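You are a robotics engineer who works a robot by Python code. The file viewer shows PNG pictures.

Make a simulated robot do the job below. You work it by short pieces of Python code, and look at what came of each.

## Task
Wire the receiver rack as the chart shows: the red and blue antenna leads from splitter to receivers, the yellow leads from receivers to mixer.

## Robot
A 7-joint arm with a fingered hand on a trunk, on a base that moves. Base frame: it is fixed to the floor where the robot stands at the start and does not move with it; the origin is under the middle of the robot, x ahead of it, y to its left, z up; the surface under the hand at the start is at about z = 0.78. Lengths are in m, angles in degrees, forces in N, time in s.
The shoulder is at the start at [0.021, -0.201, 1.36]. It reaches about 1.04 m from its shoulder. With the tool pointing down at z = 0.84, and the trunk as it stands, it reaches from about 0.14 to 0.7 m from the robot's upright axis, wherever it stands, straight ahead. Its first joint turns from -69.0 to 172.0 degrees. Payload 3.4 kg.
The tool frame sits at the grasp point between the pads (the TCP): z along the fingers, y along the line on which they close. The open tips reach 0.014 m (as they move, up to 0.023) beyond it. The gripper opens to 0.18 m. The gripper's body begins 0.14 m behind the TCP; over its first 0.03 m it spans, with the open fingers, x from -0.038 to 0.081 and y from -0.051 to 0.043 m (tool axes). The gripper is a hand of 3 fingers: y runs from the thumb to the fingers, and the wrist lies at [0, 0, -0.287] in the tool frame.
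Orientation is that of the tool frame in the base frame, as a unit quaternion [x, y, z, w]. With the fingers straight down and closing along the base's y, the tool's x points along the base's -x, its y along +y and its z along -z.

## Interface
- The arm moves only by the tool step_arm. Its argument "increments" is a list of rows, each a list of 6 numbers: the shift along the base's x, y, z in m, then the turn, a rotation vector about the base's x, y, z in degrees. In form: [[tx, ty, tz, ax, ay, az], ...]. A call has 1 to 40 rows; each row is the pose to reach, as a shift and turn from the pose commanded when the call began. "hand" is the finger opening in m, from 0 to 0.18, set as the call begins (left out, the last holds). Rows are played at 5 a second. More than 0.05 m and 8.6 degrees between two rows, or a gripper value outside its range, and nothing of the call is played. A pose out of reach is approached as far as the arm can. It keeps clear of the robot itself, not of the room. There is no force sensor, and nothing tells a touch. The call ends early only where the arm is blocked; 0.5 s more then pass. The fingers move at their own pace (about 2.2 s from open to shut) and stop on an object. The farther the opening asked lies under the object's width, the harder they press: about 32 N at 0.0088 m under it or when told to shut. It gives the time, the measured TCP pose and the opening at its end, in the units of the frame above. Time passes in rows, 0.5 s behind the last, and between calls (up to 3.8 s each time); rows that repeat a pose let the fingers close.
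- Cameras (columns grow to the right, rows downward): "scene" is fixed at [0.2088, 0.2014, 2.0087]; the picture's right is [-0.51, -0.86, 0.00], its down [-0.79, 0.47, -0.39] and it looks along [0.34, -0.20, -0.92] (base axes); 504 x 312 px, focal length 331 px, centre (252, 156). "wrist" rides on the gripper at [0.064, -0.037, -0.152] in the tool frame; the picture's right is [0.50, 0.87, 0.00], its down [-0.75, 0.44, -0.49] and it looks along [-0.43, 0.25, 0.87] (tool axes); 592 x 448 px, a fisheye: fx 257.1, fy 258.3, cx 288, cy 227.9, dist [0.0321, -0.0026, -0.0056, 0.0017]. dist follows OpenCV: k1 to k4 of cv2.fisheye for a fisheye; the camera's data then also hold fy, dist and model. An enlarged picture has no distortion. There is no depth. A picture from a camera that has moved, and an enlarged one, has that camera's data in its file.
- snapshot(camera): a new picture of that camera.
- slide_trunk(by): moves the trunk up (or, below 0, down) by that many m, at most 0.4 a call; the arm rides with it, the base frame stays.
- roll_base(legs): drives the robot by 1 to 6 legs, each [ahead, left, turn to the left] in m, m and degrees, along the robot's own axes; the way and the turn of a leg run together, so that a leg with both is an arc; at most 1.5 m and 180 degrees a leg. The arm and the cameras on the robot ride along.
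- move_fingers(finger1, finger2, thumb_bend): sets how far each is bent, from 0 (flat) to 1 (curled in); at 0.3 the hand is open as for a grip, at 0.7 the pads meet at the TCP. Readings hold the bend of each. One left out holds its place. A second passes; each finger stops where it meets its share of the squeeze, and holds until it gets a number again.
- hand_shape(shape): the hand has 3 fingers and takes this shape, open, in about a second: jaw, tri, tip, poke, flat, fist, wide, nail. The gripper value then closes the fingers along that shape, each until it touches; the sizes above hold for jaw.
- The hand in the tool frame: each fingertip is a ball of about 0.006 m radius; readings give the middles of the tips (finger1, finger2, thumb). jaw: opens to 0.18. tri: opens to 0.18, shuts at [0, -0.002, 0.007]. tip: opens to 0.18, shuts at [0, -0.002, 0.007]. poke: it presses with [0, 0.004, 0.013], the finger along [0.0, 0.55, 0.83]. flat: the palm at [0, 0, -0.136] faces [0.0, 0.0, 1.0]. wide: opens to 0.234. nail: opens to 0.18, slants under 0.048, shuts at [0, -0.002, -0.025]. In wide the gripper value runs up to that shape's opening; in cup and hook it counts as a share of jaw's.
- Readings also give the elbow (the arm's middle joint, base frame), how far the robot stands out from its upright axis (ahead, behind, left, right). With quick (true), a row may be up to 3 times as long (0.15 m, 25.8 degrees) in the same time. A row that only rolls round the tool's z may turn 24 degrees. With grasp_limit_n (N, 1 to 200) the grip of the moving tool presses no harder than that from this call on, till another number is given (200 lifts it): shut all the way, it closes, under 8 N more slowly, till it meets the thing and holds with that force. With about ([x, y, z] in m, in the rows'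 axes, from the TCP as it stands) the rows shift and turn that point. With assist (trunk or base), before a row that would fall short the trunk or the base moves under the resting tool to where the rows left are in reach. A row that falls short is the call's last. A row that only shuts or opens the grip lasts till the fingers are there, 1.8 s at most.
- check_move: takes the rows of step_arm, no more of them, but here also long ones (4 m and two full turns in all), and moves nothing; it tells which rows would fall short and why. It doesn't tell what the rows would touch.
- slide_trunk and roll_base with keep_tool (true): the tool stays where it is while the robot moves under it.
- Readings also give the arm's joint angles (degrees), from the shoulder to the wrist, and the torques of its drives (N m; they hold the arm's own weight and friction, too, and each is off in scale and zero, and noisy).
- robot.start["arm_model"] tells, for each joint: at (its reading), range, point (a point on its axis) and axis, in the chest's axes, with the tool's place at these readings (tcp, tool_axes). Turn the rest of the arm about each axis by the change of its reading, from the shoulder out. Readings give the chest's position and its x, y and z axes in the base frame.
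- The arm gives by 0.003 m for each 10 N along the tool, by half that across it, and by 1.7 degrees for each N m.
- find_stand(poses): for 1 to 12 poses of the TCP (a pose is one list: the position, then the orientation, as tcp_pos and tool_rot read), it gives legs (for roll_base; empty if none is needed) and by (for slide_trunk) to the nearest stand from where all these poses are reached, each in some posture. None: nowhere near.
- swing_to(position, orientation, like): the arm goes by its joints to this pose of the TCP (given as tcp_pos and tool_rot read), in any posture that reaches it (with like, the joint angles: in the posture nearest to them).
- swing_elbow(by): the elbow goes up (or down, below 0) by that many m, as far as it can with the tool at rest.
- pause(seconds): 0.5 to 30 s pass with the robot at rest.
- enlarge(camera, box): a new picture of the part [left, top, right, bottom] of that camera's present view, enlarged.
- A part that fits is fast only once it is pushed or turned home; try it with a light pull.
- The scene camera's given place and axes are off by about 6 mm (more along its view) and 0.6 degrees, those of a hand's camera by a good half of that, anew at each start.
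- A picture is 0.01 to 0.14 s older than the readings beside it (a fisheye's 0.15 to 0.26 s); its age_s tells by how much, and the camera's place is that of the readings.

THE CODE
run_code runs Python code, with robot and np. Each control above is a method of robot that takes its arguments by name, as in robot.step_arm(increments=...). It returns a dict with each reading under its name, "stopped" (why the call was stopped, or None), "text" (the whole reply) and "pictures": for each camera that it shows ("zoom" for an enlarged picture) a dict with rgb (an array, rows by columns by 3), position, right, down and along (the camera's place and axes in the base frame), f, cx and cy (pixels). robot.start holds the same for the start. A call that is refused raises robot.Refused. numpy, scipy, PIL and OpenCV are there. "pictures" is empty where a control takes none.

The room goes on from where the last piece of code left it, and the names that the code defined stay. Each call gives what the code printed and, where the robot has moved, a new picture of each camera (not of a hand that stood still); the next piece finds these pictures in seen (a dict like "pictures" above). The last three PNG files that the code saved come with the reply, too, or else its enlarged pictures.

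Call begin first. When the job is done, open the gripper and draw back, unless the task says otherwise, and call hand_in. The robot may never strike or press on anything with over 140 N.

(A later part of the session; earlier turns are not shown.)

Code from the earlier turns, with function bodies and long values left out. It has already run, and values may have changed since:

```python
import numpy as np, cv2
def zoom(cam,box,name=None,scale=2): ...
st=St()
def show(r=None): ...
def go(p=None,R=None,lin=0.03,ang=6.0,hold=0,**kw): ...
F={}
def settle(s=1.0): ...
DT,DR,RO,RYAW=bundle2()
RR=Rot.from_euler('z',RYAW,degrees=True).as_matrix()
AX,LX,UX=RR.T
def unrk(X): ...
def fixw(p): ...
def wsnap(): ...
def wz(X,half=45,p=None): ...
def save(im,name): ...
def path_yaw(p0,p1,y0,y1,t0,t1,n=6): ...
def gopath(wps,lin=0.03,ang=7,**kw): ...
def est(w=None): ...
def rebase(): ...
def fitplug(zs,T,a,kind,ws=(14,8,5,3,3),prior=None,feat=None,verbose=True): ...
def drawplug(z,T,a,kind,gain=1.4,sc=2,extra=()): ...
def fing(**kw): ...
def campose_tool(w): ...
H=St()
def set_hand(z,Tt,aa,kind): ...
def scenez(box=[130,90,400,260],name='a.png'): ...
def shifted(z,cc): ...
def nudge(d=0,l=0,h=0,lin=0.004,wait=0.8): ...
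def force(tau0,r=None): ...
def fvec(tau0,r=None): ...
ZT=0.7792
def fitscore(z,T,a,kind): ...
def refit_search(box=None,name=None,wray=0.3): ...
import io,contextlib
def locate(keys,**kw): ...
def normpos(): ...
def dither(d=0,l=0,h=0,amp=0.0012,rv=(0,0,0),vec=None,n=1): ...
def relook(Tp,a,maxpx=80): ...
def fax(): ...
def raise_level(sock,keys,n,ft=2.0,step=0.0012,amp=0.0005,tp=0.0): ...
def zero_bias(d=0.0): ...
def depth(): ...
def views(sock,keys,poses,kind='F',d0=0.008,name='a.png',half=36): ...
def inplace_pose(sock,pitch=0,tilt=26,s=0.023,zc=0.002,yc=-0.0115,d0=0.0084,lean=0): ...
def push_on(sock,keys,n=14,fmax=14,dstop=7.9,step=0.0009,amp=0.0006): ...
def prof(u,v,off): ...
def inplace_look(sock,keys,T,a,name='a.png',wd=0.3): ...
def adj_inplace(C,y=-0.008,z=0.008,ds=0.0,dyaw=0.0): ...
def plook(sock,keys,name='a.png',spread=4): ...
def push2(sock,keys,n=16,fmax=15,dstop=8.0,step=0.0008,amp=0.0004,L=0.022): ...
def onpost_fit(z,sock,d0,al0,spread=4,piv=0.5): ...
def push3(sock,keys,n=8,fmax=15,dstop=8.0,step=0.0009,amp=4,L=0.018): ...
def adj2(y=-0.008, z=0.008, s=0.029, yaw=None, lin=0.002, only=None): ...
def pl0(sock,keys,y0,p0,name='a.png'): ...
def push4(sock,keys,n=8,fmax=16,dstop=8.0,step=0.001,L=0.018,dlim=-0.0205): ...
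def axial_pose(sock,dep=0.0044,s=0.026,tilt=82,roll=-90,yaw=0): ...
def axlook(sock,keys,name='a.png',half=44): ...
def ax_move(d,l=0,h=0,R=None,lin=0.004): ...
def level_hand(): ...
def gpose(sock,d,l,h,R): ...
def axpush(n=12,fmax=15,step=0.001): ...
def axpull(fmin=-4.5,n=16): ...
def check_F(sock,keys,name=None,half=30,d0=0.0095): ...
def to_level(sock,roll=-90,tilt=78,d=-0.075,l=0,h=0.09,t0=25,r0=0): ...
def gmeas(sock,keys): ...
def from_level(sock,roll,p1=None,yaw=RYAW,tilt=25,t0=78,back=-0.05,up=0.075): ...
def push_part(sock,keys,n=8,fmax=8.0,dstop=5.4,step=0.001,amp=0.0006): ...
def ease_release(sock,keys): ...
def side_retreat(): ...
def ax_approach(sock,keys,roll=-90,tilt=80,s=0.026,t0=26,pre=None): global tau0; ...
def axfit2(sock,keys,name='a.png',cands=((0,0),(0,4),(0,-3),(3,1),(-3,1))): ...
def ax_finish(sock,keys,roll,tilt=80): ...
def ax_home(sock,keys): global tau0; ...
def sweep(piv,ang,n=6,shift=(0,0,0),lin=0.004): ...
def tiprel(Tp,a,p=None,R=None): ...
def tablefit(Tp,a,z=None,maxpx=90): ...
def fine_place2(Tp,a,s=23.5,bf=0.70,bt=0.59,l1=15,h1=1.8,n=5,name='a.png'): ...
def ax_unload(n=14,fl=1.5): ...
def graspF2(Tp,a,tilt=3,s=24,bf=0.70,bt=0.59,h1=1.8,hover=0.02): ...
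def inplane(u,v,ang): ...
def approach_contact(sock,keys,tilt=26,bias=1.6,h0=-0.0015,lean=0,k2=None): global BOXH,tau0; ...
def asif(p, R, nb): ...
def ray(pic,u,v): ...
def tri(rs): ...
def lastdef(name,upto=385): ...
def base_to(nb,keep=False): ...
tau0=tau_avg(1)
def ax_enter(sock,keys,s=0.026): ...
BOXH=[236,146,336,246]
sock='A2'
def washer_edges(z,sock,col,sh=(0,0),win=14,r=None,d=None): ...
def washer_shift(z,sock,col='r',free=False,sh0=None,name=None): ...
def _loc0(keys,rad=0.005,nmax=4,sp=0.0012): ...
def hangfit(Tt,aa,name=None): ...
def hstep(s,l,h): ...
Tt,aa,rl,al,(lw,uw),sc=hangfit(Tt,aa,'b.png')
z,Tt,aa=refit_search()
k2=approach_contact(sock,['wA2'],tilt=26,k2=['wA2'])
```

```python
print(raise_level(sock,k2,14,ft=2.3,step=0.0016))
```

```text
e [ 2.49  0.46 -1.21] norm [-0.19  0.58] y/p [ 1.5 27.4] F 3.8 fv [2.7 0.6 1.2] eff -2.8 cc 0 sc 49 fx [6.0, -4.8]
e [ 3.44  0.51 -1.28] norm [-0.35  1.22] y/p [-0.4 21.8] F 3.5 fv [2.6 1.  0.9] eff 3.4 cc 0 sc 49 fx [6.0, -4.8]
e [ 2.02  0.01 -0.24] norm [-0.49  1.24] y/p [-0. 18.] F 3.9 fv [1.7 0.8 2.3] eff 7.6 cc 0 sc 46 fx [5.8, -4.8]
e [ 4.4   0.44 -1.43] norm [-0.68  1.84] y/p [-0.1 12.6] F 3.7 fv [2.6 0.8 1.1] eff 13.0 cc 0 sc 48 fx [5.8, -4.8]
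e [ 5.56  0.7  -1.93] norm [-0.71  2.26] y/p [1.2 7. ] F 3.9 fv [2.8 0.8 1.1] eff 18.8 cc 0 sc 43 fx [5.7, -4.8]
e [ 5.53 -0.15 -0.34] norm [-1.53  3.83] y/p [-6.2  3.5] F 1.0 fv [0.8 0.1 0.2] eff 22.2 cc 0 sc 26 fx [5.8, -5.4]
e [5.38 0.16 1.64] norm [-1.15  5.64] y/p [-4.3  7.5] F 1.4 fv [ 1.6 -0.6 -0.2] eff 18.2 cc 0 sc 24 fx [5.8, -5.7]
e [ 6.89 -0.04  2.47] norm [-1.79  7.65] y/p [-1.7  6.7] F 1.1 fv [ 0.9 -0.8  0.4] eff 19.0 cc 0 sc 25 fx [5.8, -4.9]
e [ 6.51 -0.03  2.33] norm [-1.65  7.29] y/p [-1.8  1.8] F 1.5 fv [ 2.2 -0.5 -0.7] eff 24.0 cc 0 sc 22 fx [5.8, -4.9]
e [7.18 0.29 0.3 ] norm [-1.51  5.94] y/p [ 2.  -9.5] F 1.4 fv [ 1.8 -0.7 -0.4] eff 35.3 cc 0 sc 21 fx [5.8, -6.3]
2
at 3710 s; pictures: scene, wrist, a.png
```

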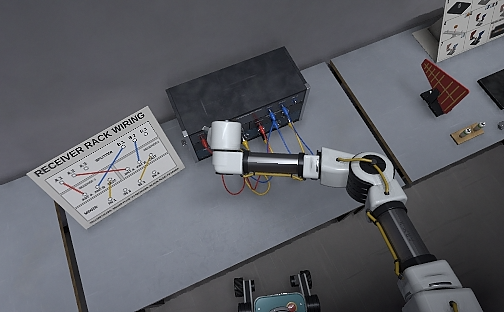

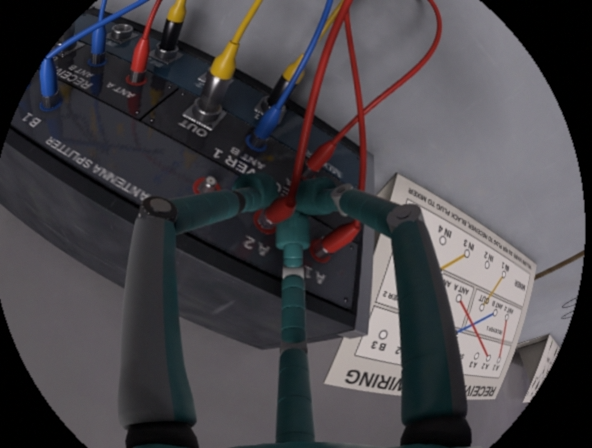

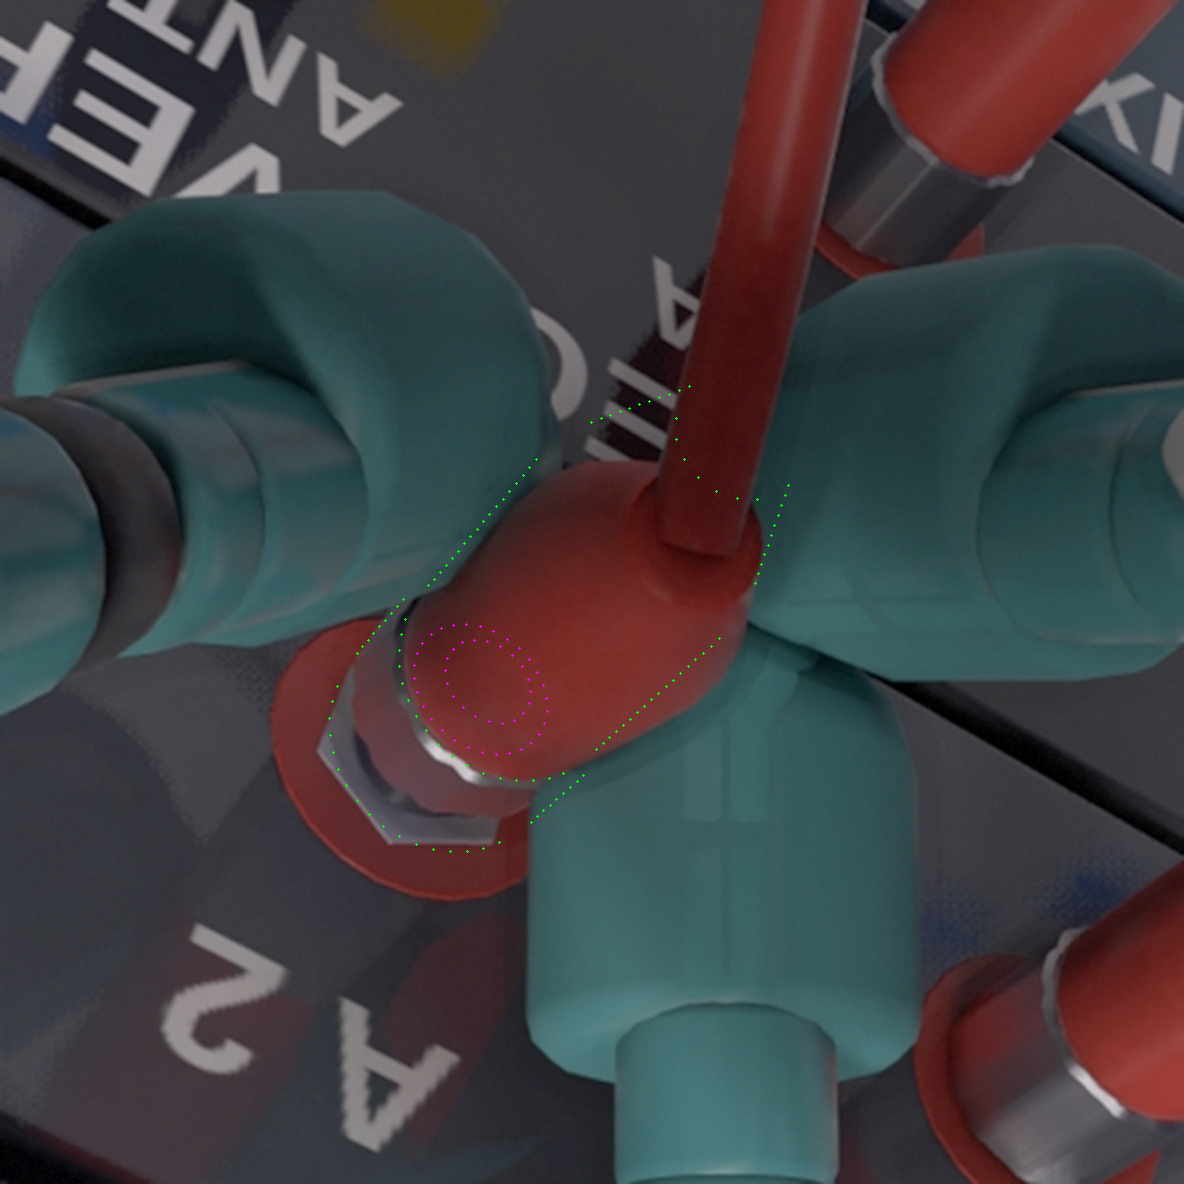

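```python
def postfit(pits,yaws=(0,),d0=0.002,name='a.png',wp=0.7,verbose=True):
    with contextlib.redirect_stdout(io.StringIO()): cc=locate(['wA2'])
    z=shifted(fixw(zoom('wrist',BOXH)),cc); res=[]; T0=F[sock]+AX*d0
    for pit in pits:
        for yw in yaws:
            a0=RR@np.array([np.cos(np.radians(pit))*np.cos(np.radians(yw)),np.cos(np.radians(pit))*np.sin(np.radians(yw)),np.sin(np.radians(pit))])
            Tt,aa=fitplug([z],T0,a0,'F',ws=(20,10,5,3),verbose=False,prior=lambda T,a:list((RR.T@(T-T0))*1000*[wp*0.5,wp*2,wp*2]))
            res.append((fitscore(z,Tt,aa,'F'),Tt,aa))
            if verbose: print(pit,yw,round(res[-1][0]),((unrk(Tt)-unrk(F[sock]))*1000).round(1),np.degrees(np.arcsin((RR.T@aa)[1:])).round(1))
    sc,Tt,aa=max(res,key=lambda o:o[0]); set_hand(z,Tt,aa,'F'); H.z=z; H.sc=sc; H.e=unrk(Tt)-unrk(F[sock]); H.al=RR.T@aa
    if name: save(drawplug(z,Tt,aa,'F'),name)
    p,R=campose_tool(z); tp=[]
    for t in st.r['fingertips']:
        v=p+R.apply(t)-Tt; s_=-(v@aa); q=v+aa*s_; lf=np.cross([0,0,1],aa); lf/=np.linalg.norm(lf); tp.append([round(s_*1000,1),round(q@lf*1000,1),round(q@np.cross(aa,lf)*1000,1)])
    print('sc %.0f e'%sc,(H.e*1000).round(1),'y/p',np.degrees(np.arcsin(H.al[1:])).round(1),'tips (s,l,h)',np.array(tp).tolist(),'F %.1f'%force(tau0),fvec(tau0).round(1),'tcp',((unrk(p)-unrk(F[sock]))*1000).round(1))
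    return Tt,aa
Tt,aa=postfit((-14,-20,-26),(-3,3)); print(st.r['bend'],st.r['fingertips'])
```

```text
-14 -3 35 [ 2.5 -0.   0.1] [  3.4 -22.1]
-14 3 17 [3. 0. 0.] [  4.2 -15.5]
-20 -3 34 [2.7 0.  0. ] [  3.5 -22.1]
-20 3 21 [ 2.9  0.1 -0.1] [  5.1 -20.2]
-26 -3 20 [ 2.5  0.  -0.1] [  3.1 -28.1]
-26 3 22 [ 2.3 -0.   0.1] [  5.  -25.7]
sc 35 e [ 2.5 -0.   0.1] y/p [  3.4 -22.1] tips (s,l,h) [[25.1, 11.0, -10.4], [18.3, 11.2, -0.2], [22.3, -9.9, -4.6]] F 1.4 [ 1.8 -0.7 -0.4] tcp [-23.6   6.5  10.1]
[0.7, 0.7, 0.65] [[0.0058, 0.0029, 0.0085], [-0.0063, 0.0032, 0.0067], [-0.0006, -0.018, 0.0069]]
at 3710 s; pictures: a.png
```

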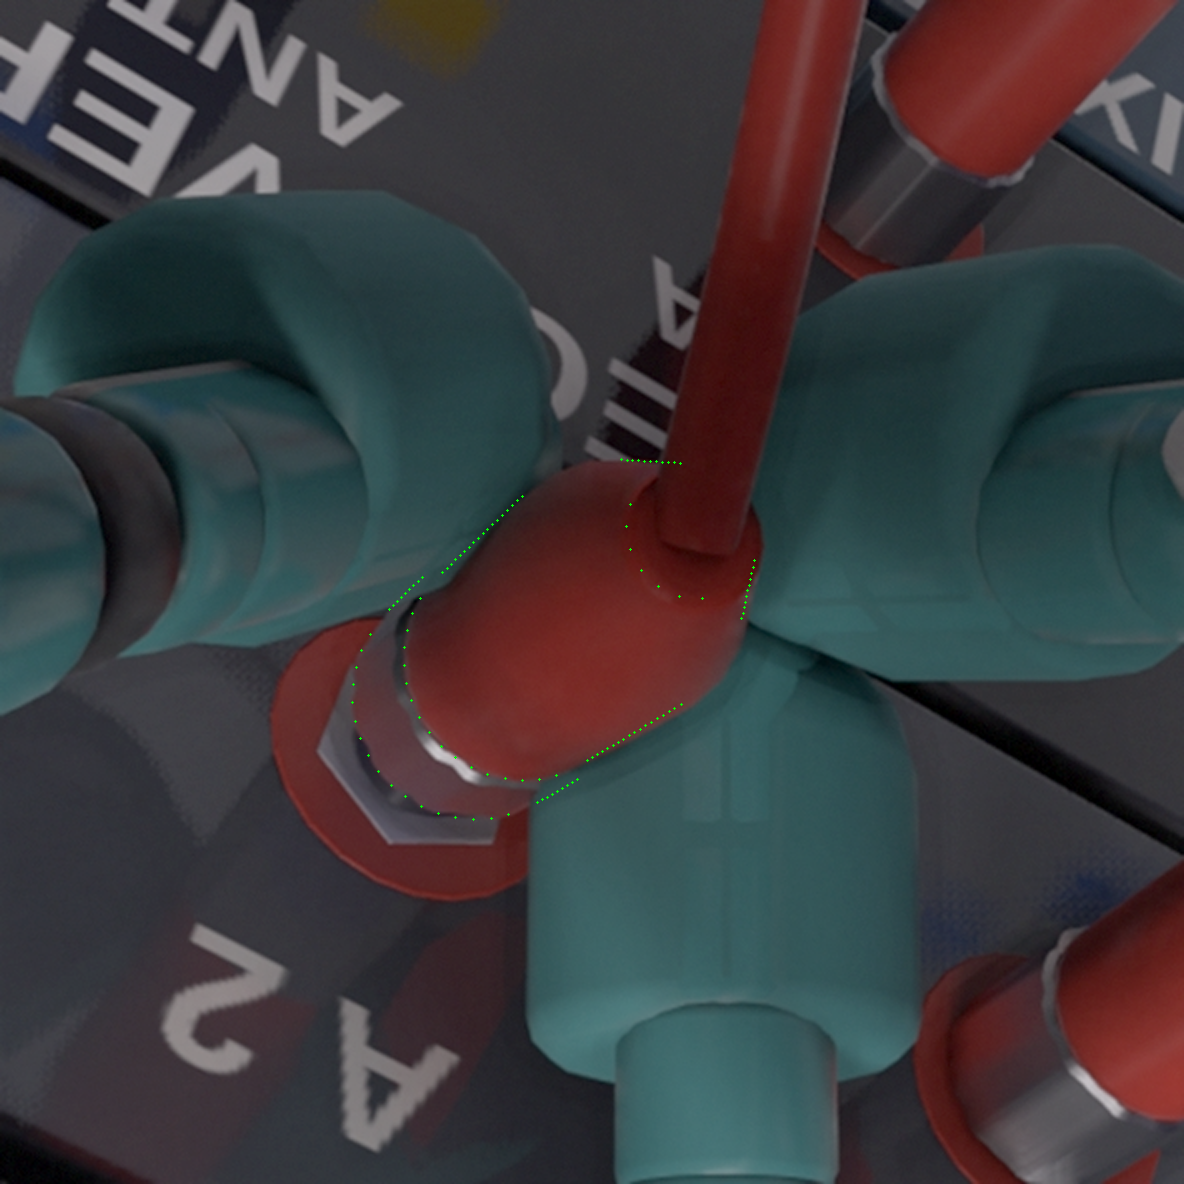

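```python
def level2(n,ft=2.5,step=0.0015,amp=0.0004,tol=1.2):
    for i in range(n):
        al=np.degrees(np.arcsin(H.al[1:])); f=fax()
        if abs(al[1])<tol and abs(al[0])<2: return 2
        dd=float(np.clip((ft-f)/2500,-0.0007,0.0005)); dh=float(np.clip(np.radians(al[1])*0.018,-step,step))
        dither(d=dd,l=float(np.clip(np.radians(al[0])*0.012,-0.0005,0.0005)),h=dh,amp=amp)
        pe=al[1]-np.degrees(dh/0.022); postfit((pe-2,pe+2.5),(al[0]*0.7,),d0=float(np.clip(H.e[0],0.002,0.004)),verbose=False)
        if H.sc<22: postfit((pe-8,pe-4,pe,pe+5,pe+9),(-2,3),d0=0.0028,verbose=False)
        if H.sc<22: return -1
    return 0
print(level2(5))
```

```text
sc 38 e [ 2.6 -0.   0.1] y/p [  3.5 -17.8] tips (s,l,h) [[24.9, 11.5, -10.3], [17.7, 12.1, -0.3], [21.5, -9.9, -5.9]] F 0.8 [ 2.1 -0.7 -1.4] tcp [-23.3   6.9   8.1]
sc 38 e [ 2.8 -0.1 -0. ] y/p [  1.8 -14.2] tips (s,l,h) [[24.5, 11.1, -10.4], [18.5, 9.6, -1.5], [21.7, -9.4, -4.6]] F 1.7 [ 2.  -0.2 -0.3] tcp [-22.2   7.4   6.1]
sc 28 e [2.6 0.1 0.2] y/p [  1.9 -13.7] tips (s,l,h) [[24.5, 11.7, -11.1], [15.9, 10.4, -1.3], [21.7, -8.8, -5.3]] F 1.6 [ 2.4 -0.5 -0.9] tcp [-22.6   8.1   5.4]
sc 28 e [2.5 0.1 0.2] y/p [ 0.5 -9.1] tips (s,l,h) [[25.6, 11.2, -10.9], [16.2, 10.2, -1.7], [21.8, -9.1, -5.2]] F 0.7 [ 1.9 -0.7 -1.4] tcp [-23.    8.3   3.7]
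sc 37 e [ 2.5 -0.1  0.4] y/p [-4.8 -0.6] tips (s,l,h) [[27.3, 9.2, -8.6], [18.1, 9.7, -1.6], [20.6, -10.0, -4.5]] F 1.8 [ 2.8 -1.4 -0.9] tcp [-22.3   8.6   2.3]
0
at 3719 s; pictures: scene, wrist, a.png
```

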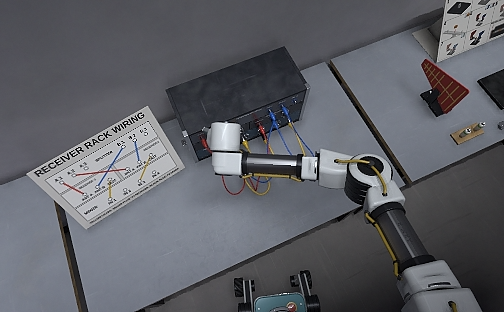

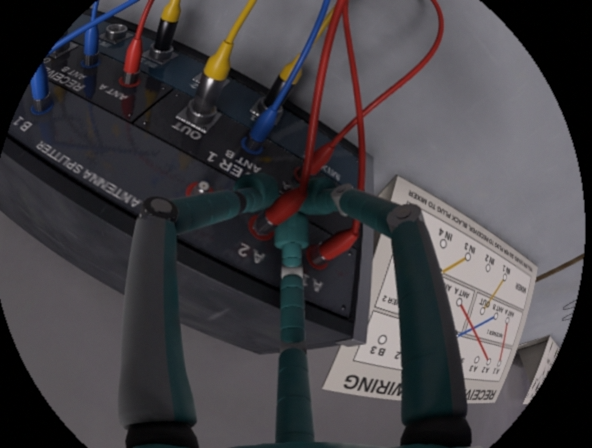

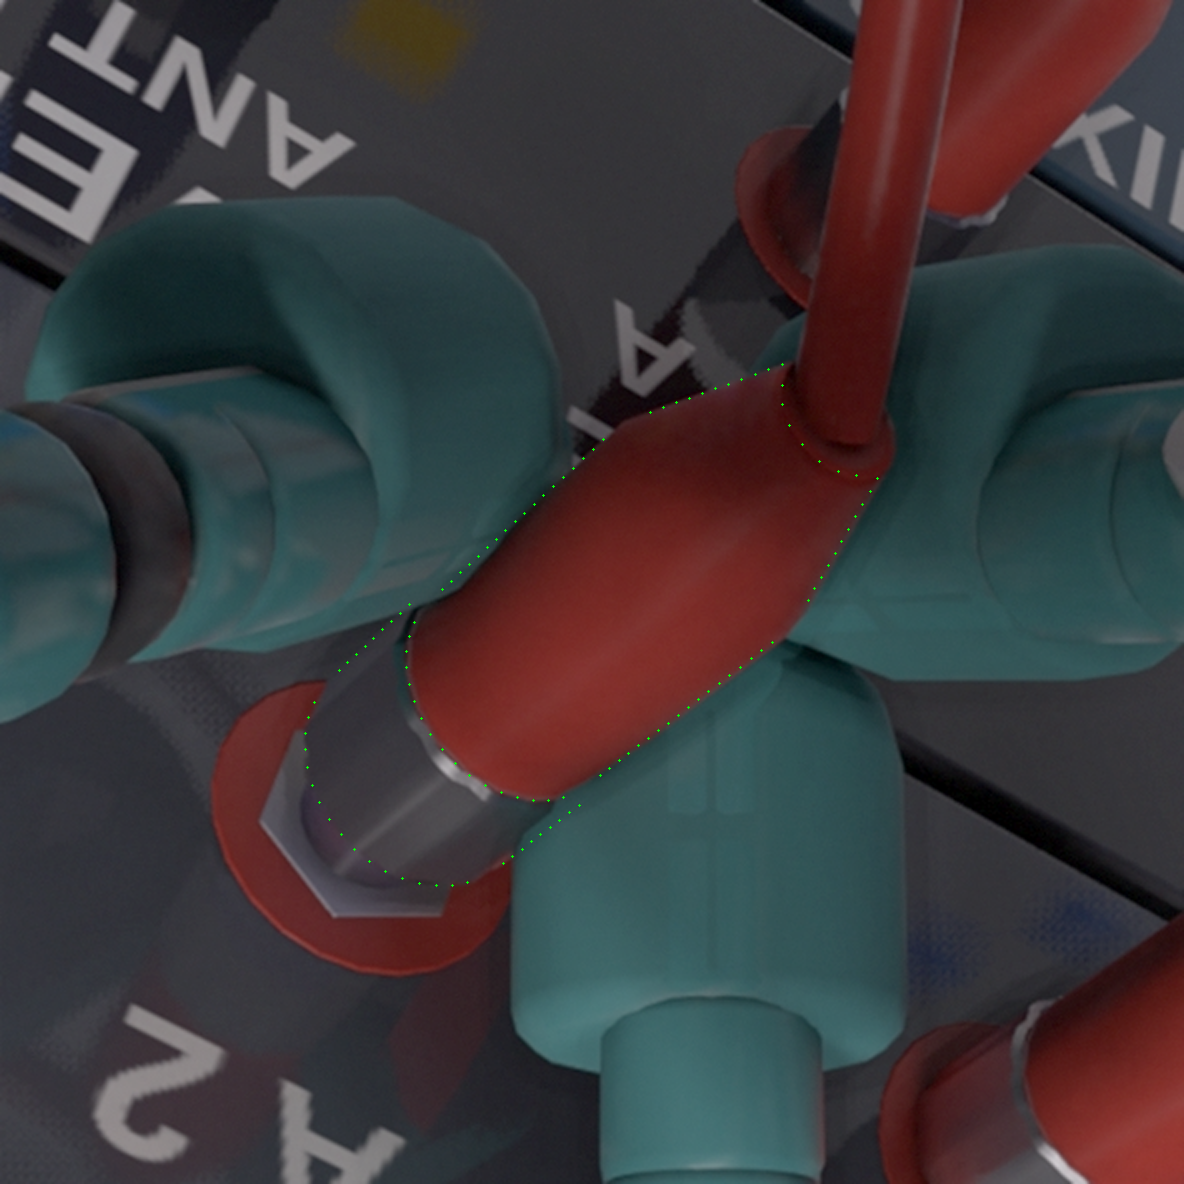

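```python
def push2(n,fmax=8,dstop=4.7,step=0.0008,amp=0.0004,tmax=-19.3):
    for i in range(n):
        al=np.degrees(np.arcsin(H.al[1:])); ok=abs(al).max()<3.5
        dl=float(np.clip(np.radians(al[0])*0.014,-0.0009,0.0009)); dh=float(np.clip(np.radians(al[1])*0.014,-0.0009,0.0009))
        dither(d=step if ok else 0.0001,l=dl,h=dh,amp=amp)
        d0=float(np.clip(H.e[0]+0.0003,0.002,0.005)); postfit((al[1]*0.5-2,al[1]*0.5+2),(al[0]*0.5,),d0=d0,verbose=False)
        if H.sc<25: postfit((-9,-4,0,5,10),(-5,3),d0=0.003,verbose=False)
        td=(est()[0]-F[sock])@AX*1000; al=np.degrees(np.arcsin(H.al[1:]))
        if H.e[0]*1000>dstop: return 1
        if fax()>fmax or H.sc<22 or abs(al).max()>8 or td>tmax: return -1
    return 0
print(push2(4))
```

```text
sc 36 e [ 2.5 -0.1  0.4] y/p [-3.9 -0.4] tips (s,l,h) [[27.0, 9.3, -8.6], [17.8, 9.7, -1.6], [20.7, -10.0, -4.6]] F 2.1 [ 3.4 -1.6 -1.2] tcp [-22.2   8.2   2.2]
sc 39 e [2.4 0.  0. ] y/p [  7.2 -13.6] tips (s,l,h) [[20.9, 12.4, -13.3], [12.0, 12.0, -7.8], [18.3, -7.1, -8.9]] F 0.3 [ 0.7 -0.1 -0.5] tcp [-20.7   6.5   2.2]
-1
at 3723 s; pictures: scene, wrist, a.png
```

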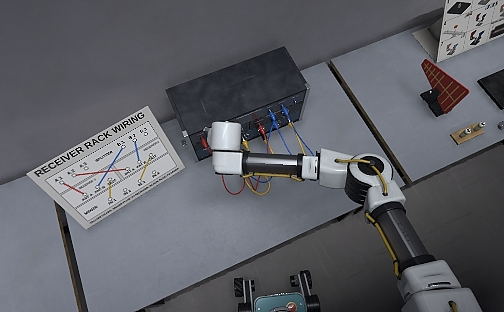

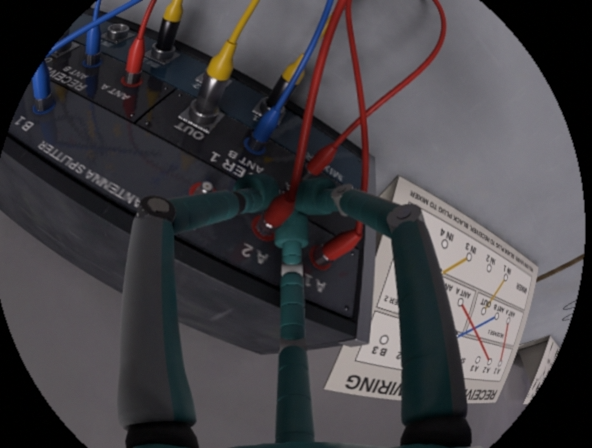

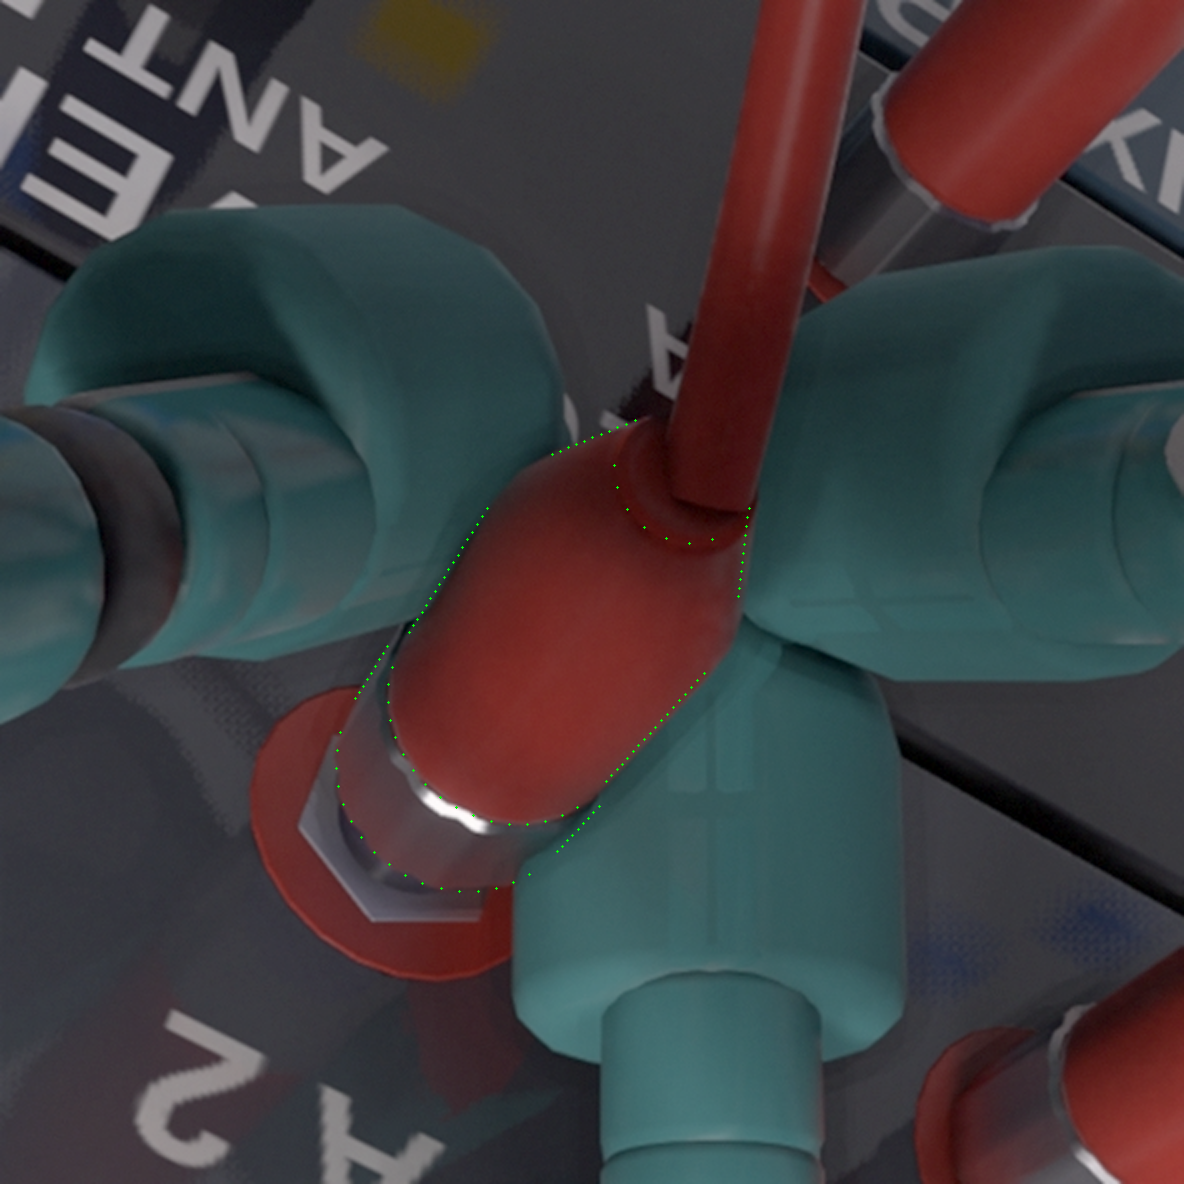

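```python
for i in range(4):
    al=np.degrees(np.arcsin(H.al[1:]))
    nudge(d=0.0,l=-0.0003,h=-0.0028,lin=0.0012,wait=0.8)
    pe=al[1]+8.5; postfit((pe-4,pe,pe+4),(al[0],),d0=0.0022 if pe<10 else 0.0015,verbose=False)
    if H.sc<25: postfit((pe-10,pe-5,pe,pe+6),(al[0]-6,al[0]+5),d0=0.002,verbose=False)
    if H.sc<22: break
```

```text
sc 12 e [ 3.  -0.2  0.4] y/p [ 4.6 -6.5] tips (s,l,h) [[24.9, 11.1, -14.3], [14.0, 10.9, -7.0], [20.8, -11.6, -11.0]] F -0.4 [ 0.1  0.1 -0.7] tcp [-21.7   5.1  -0.6]
sc 13 e [4.8 1.5 0.7] y/p [ 5.1 -1.8] tips (s,l,h) [[27.9, 9.8, -12.6], [16.4, 9.6, -6.2], [23.6, -13.0, -9.7]] F -0.4 [ 0.1  0.1 -0.7] tcp [-21.7   5.1  -0.6]
at 3727 s; pictures: scene, wrist, a.png
```

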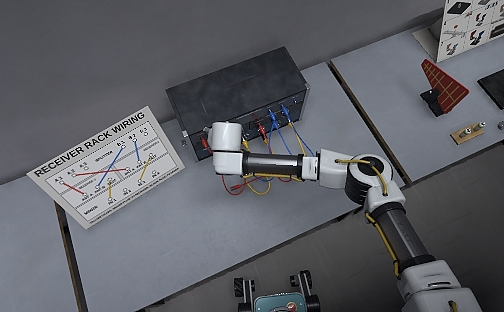

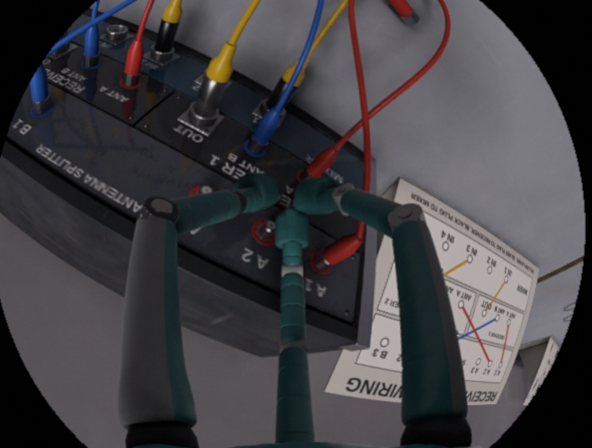

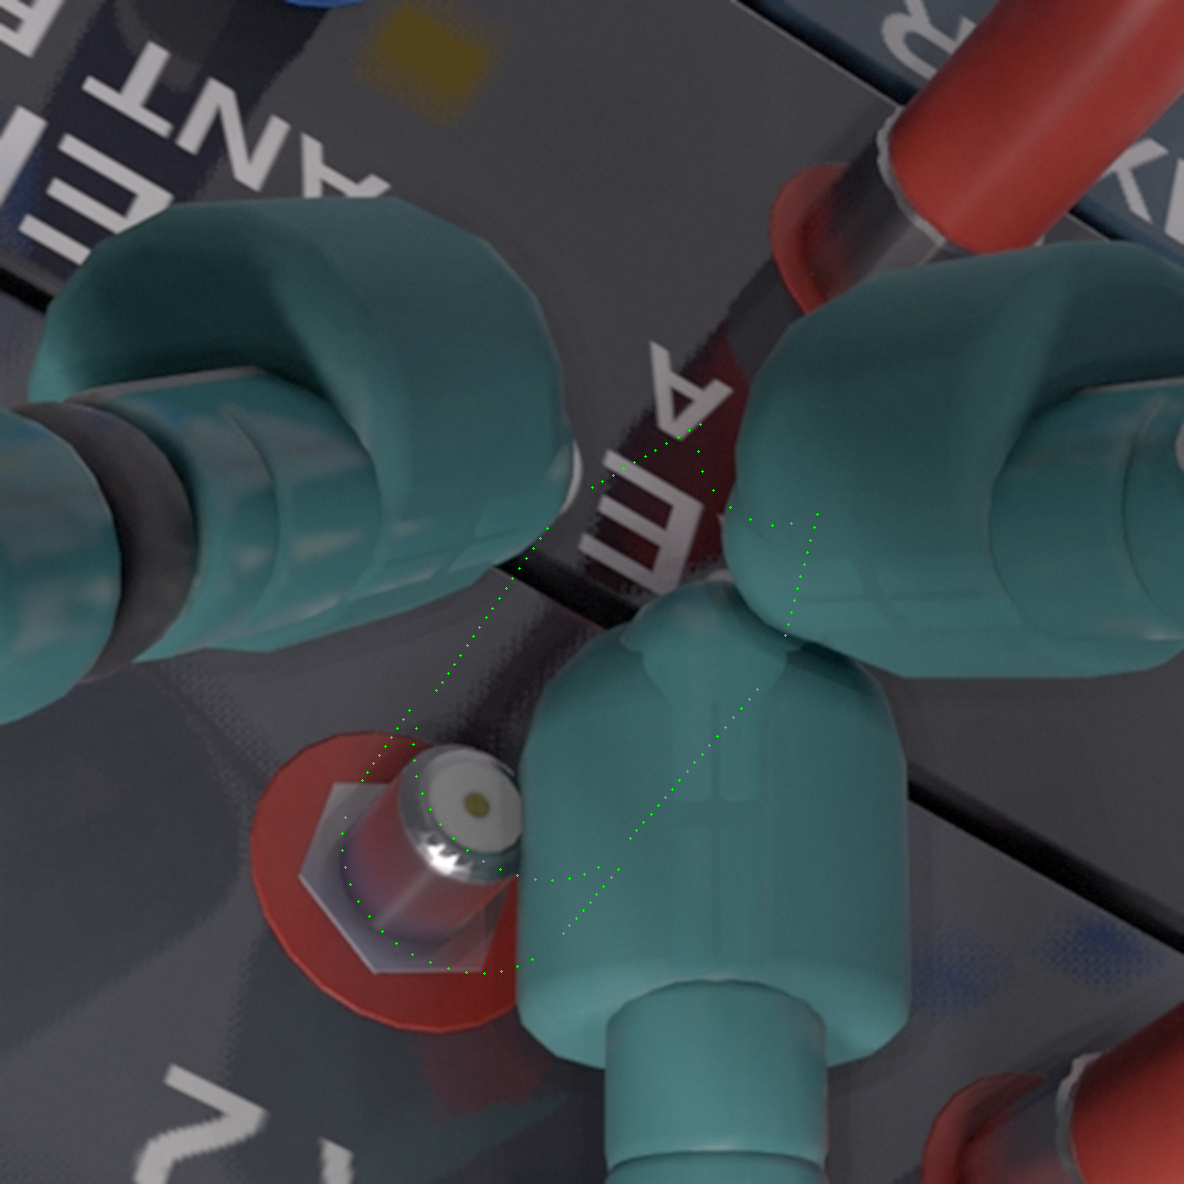

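```python
tz=st.R.apply([0,0,1]); go(st.p-tz*0.02-AX*0.008,lin=0.006); go(st.p-tz*0.04-AX*0.02,lin=0.015)
gopath(path_yaw(st.p,[0.55,0.04,1.0],RYAW,RYAW,26,5,n=4),lin=0.02,ang=6); fing(finger1=0.52,finger2=0.52,thumb_bend=0.50); settle(1); rebase()
w=wsnap(); z=wz(np.array([0.52,0.07,ZT+0.007]),100,w); save(cv2.resize(z['rgb'],None,fx=2,fy=2),'a.png'); show()
```

```text
bend [0.52, 0.52, 0.5] gap 0.0695 tips [[39.3, 23.5, 6.4], [-39.7, 23.9, 6.9], [-0.1, -50.6, 8.3]]
t 3733.5 pos [0.55   0.0403 0.9991] dp [ 0.238   0.2825 -0.2447] drot [0.03 0.03 0.  ] gap 0.0695 stop None 
  q [71.9, 11.3, -87.0, 97.9, 67.2, -89.9, -22.5] tau [20.48, -1.8, 7.69, 2.98, -0.93, -0.04, 0.05]
at 3734 s; pictures: scene, wrist, a.png
```

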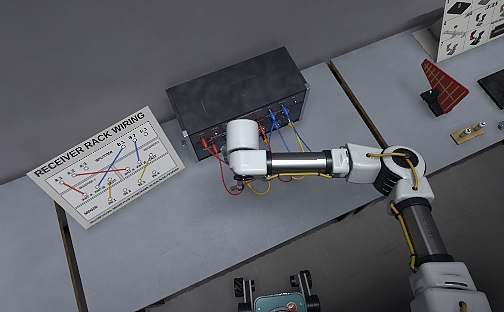

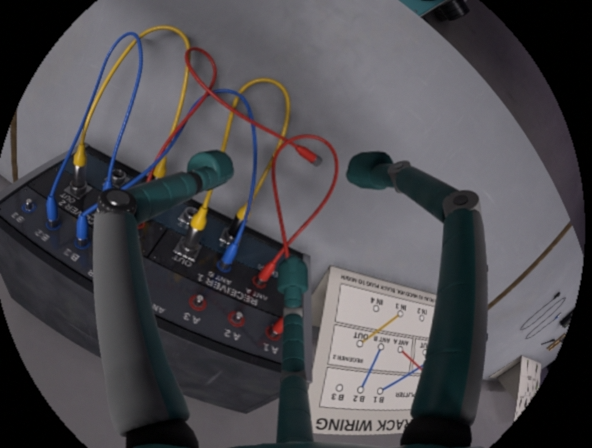

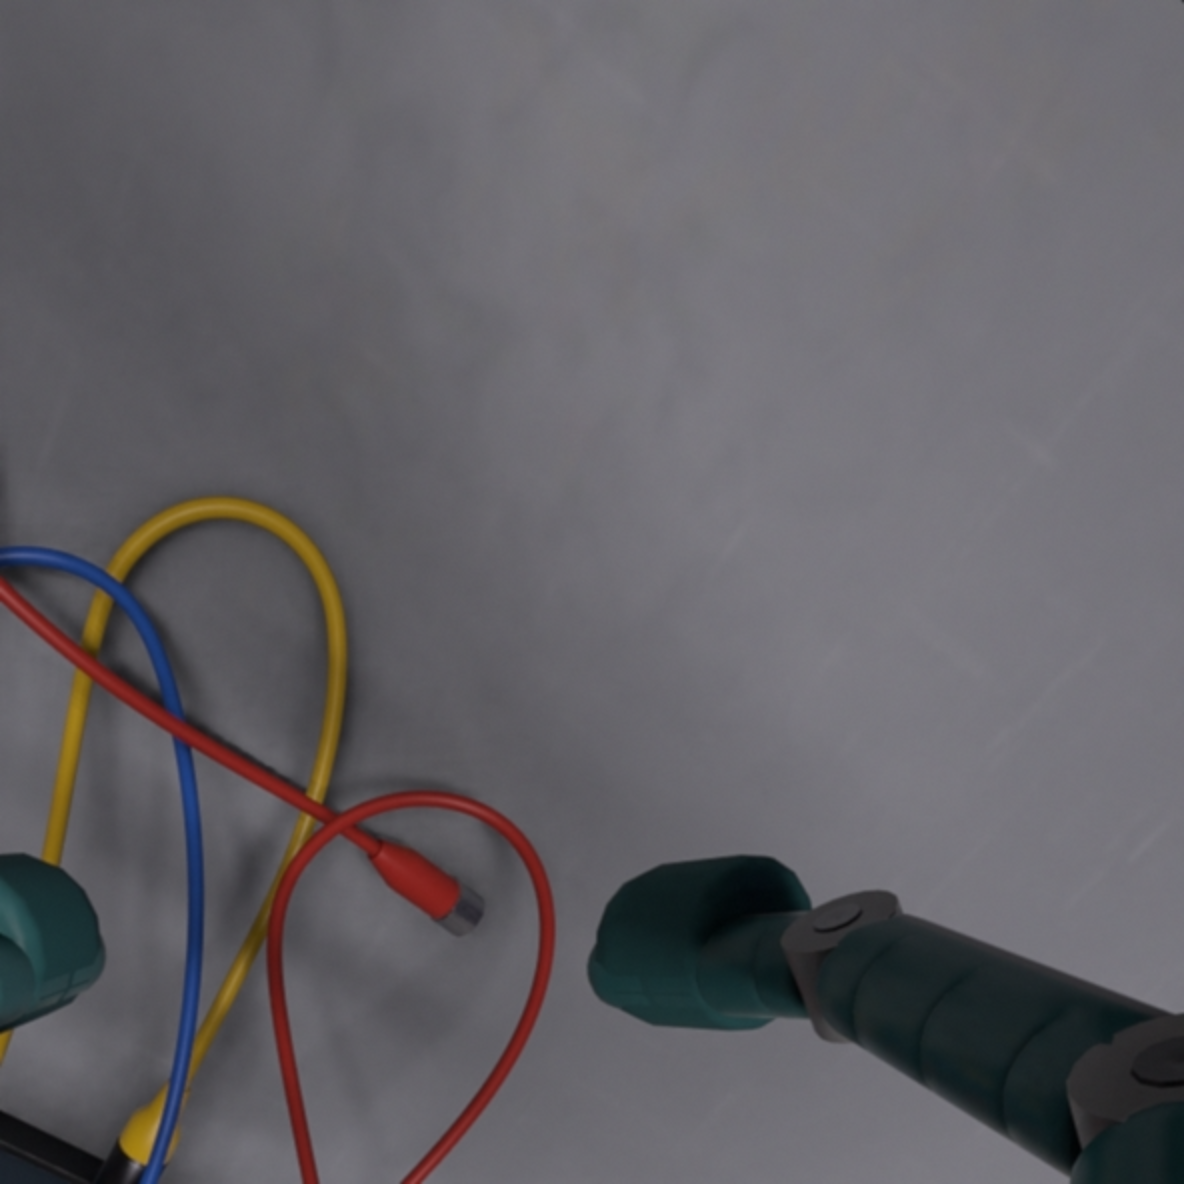

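```python
wA=wsnap(); zA=wz(np.array([0.53,0.0,ZT+0.02]),90,wA)
gopath(path_yaw(st.p,[0.36,-0.02,0.93],RYAW,10,5,20,n=5),lin=0.02,ang=6); settle(1); rebase(); show()
wB=wsnap(); zB=wz(np.array([0.53,0.0,ZT+0.02]),90,wB)
save(cv2.resize(zA['rgb'],None,fx=2,fy=2),'a.png'); save(cv2.resize(zB['rgb'],None,fx=2,fy=2),'b.png'); zS=scenez([195,130,315,205],'c.png')
```

```text
t 3738.3 pos [ 0.3592 -0.0188  0.9303] dp [-0.2314  0.8055 -0.1372] drot [0.03 0.09 0.02] gap 0.0695 stop None 
  q [57.6, 43.3, -102.3, 136.9, 30.6, -76.5, -24.1] tau [13.71, 1.86, 5.5, 7.0, -1.1, 0.08, 0.09]
at 3738 s; pictures: scene, wrist, a.png, b.png, c.png
```

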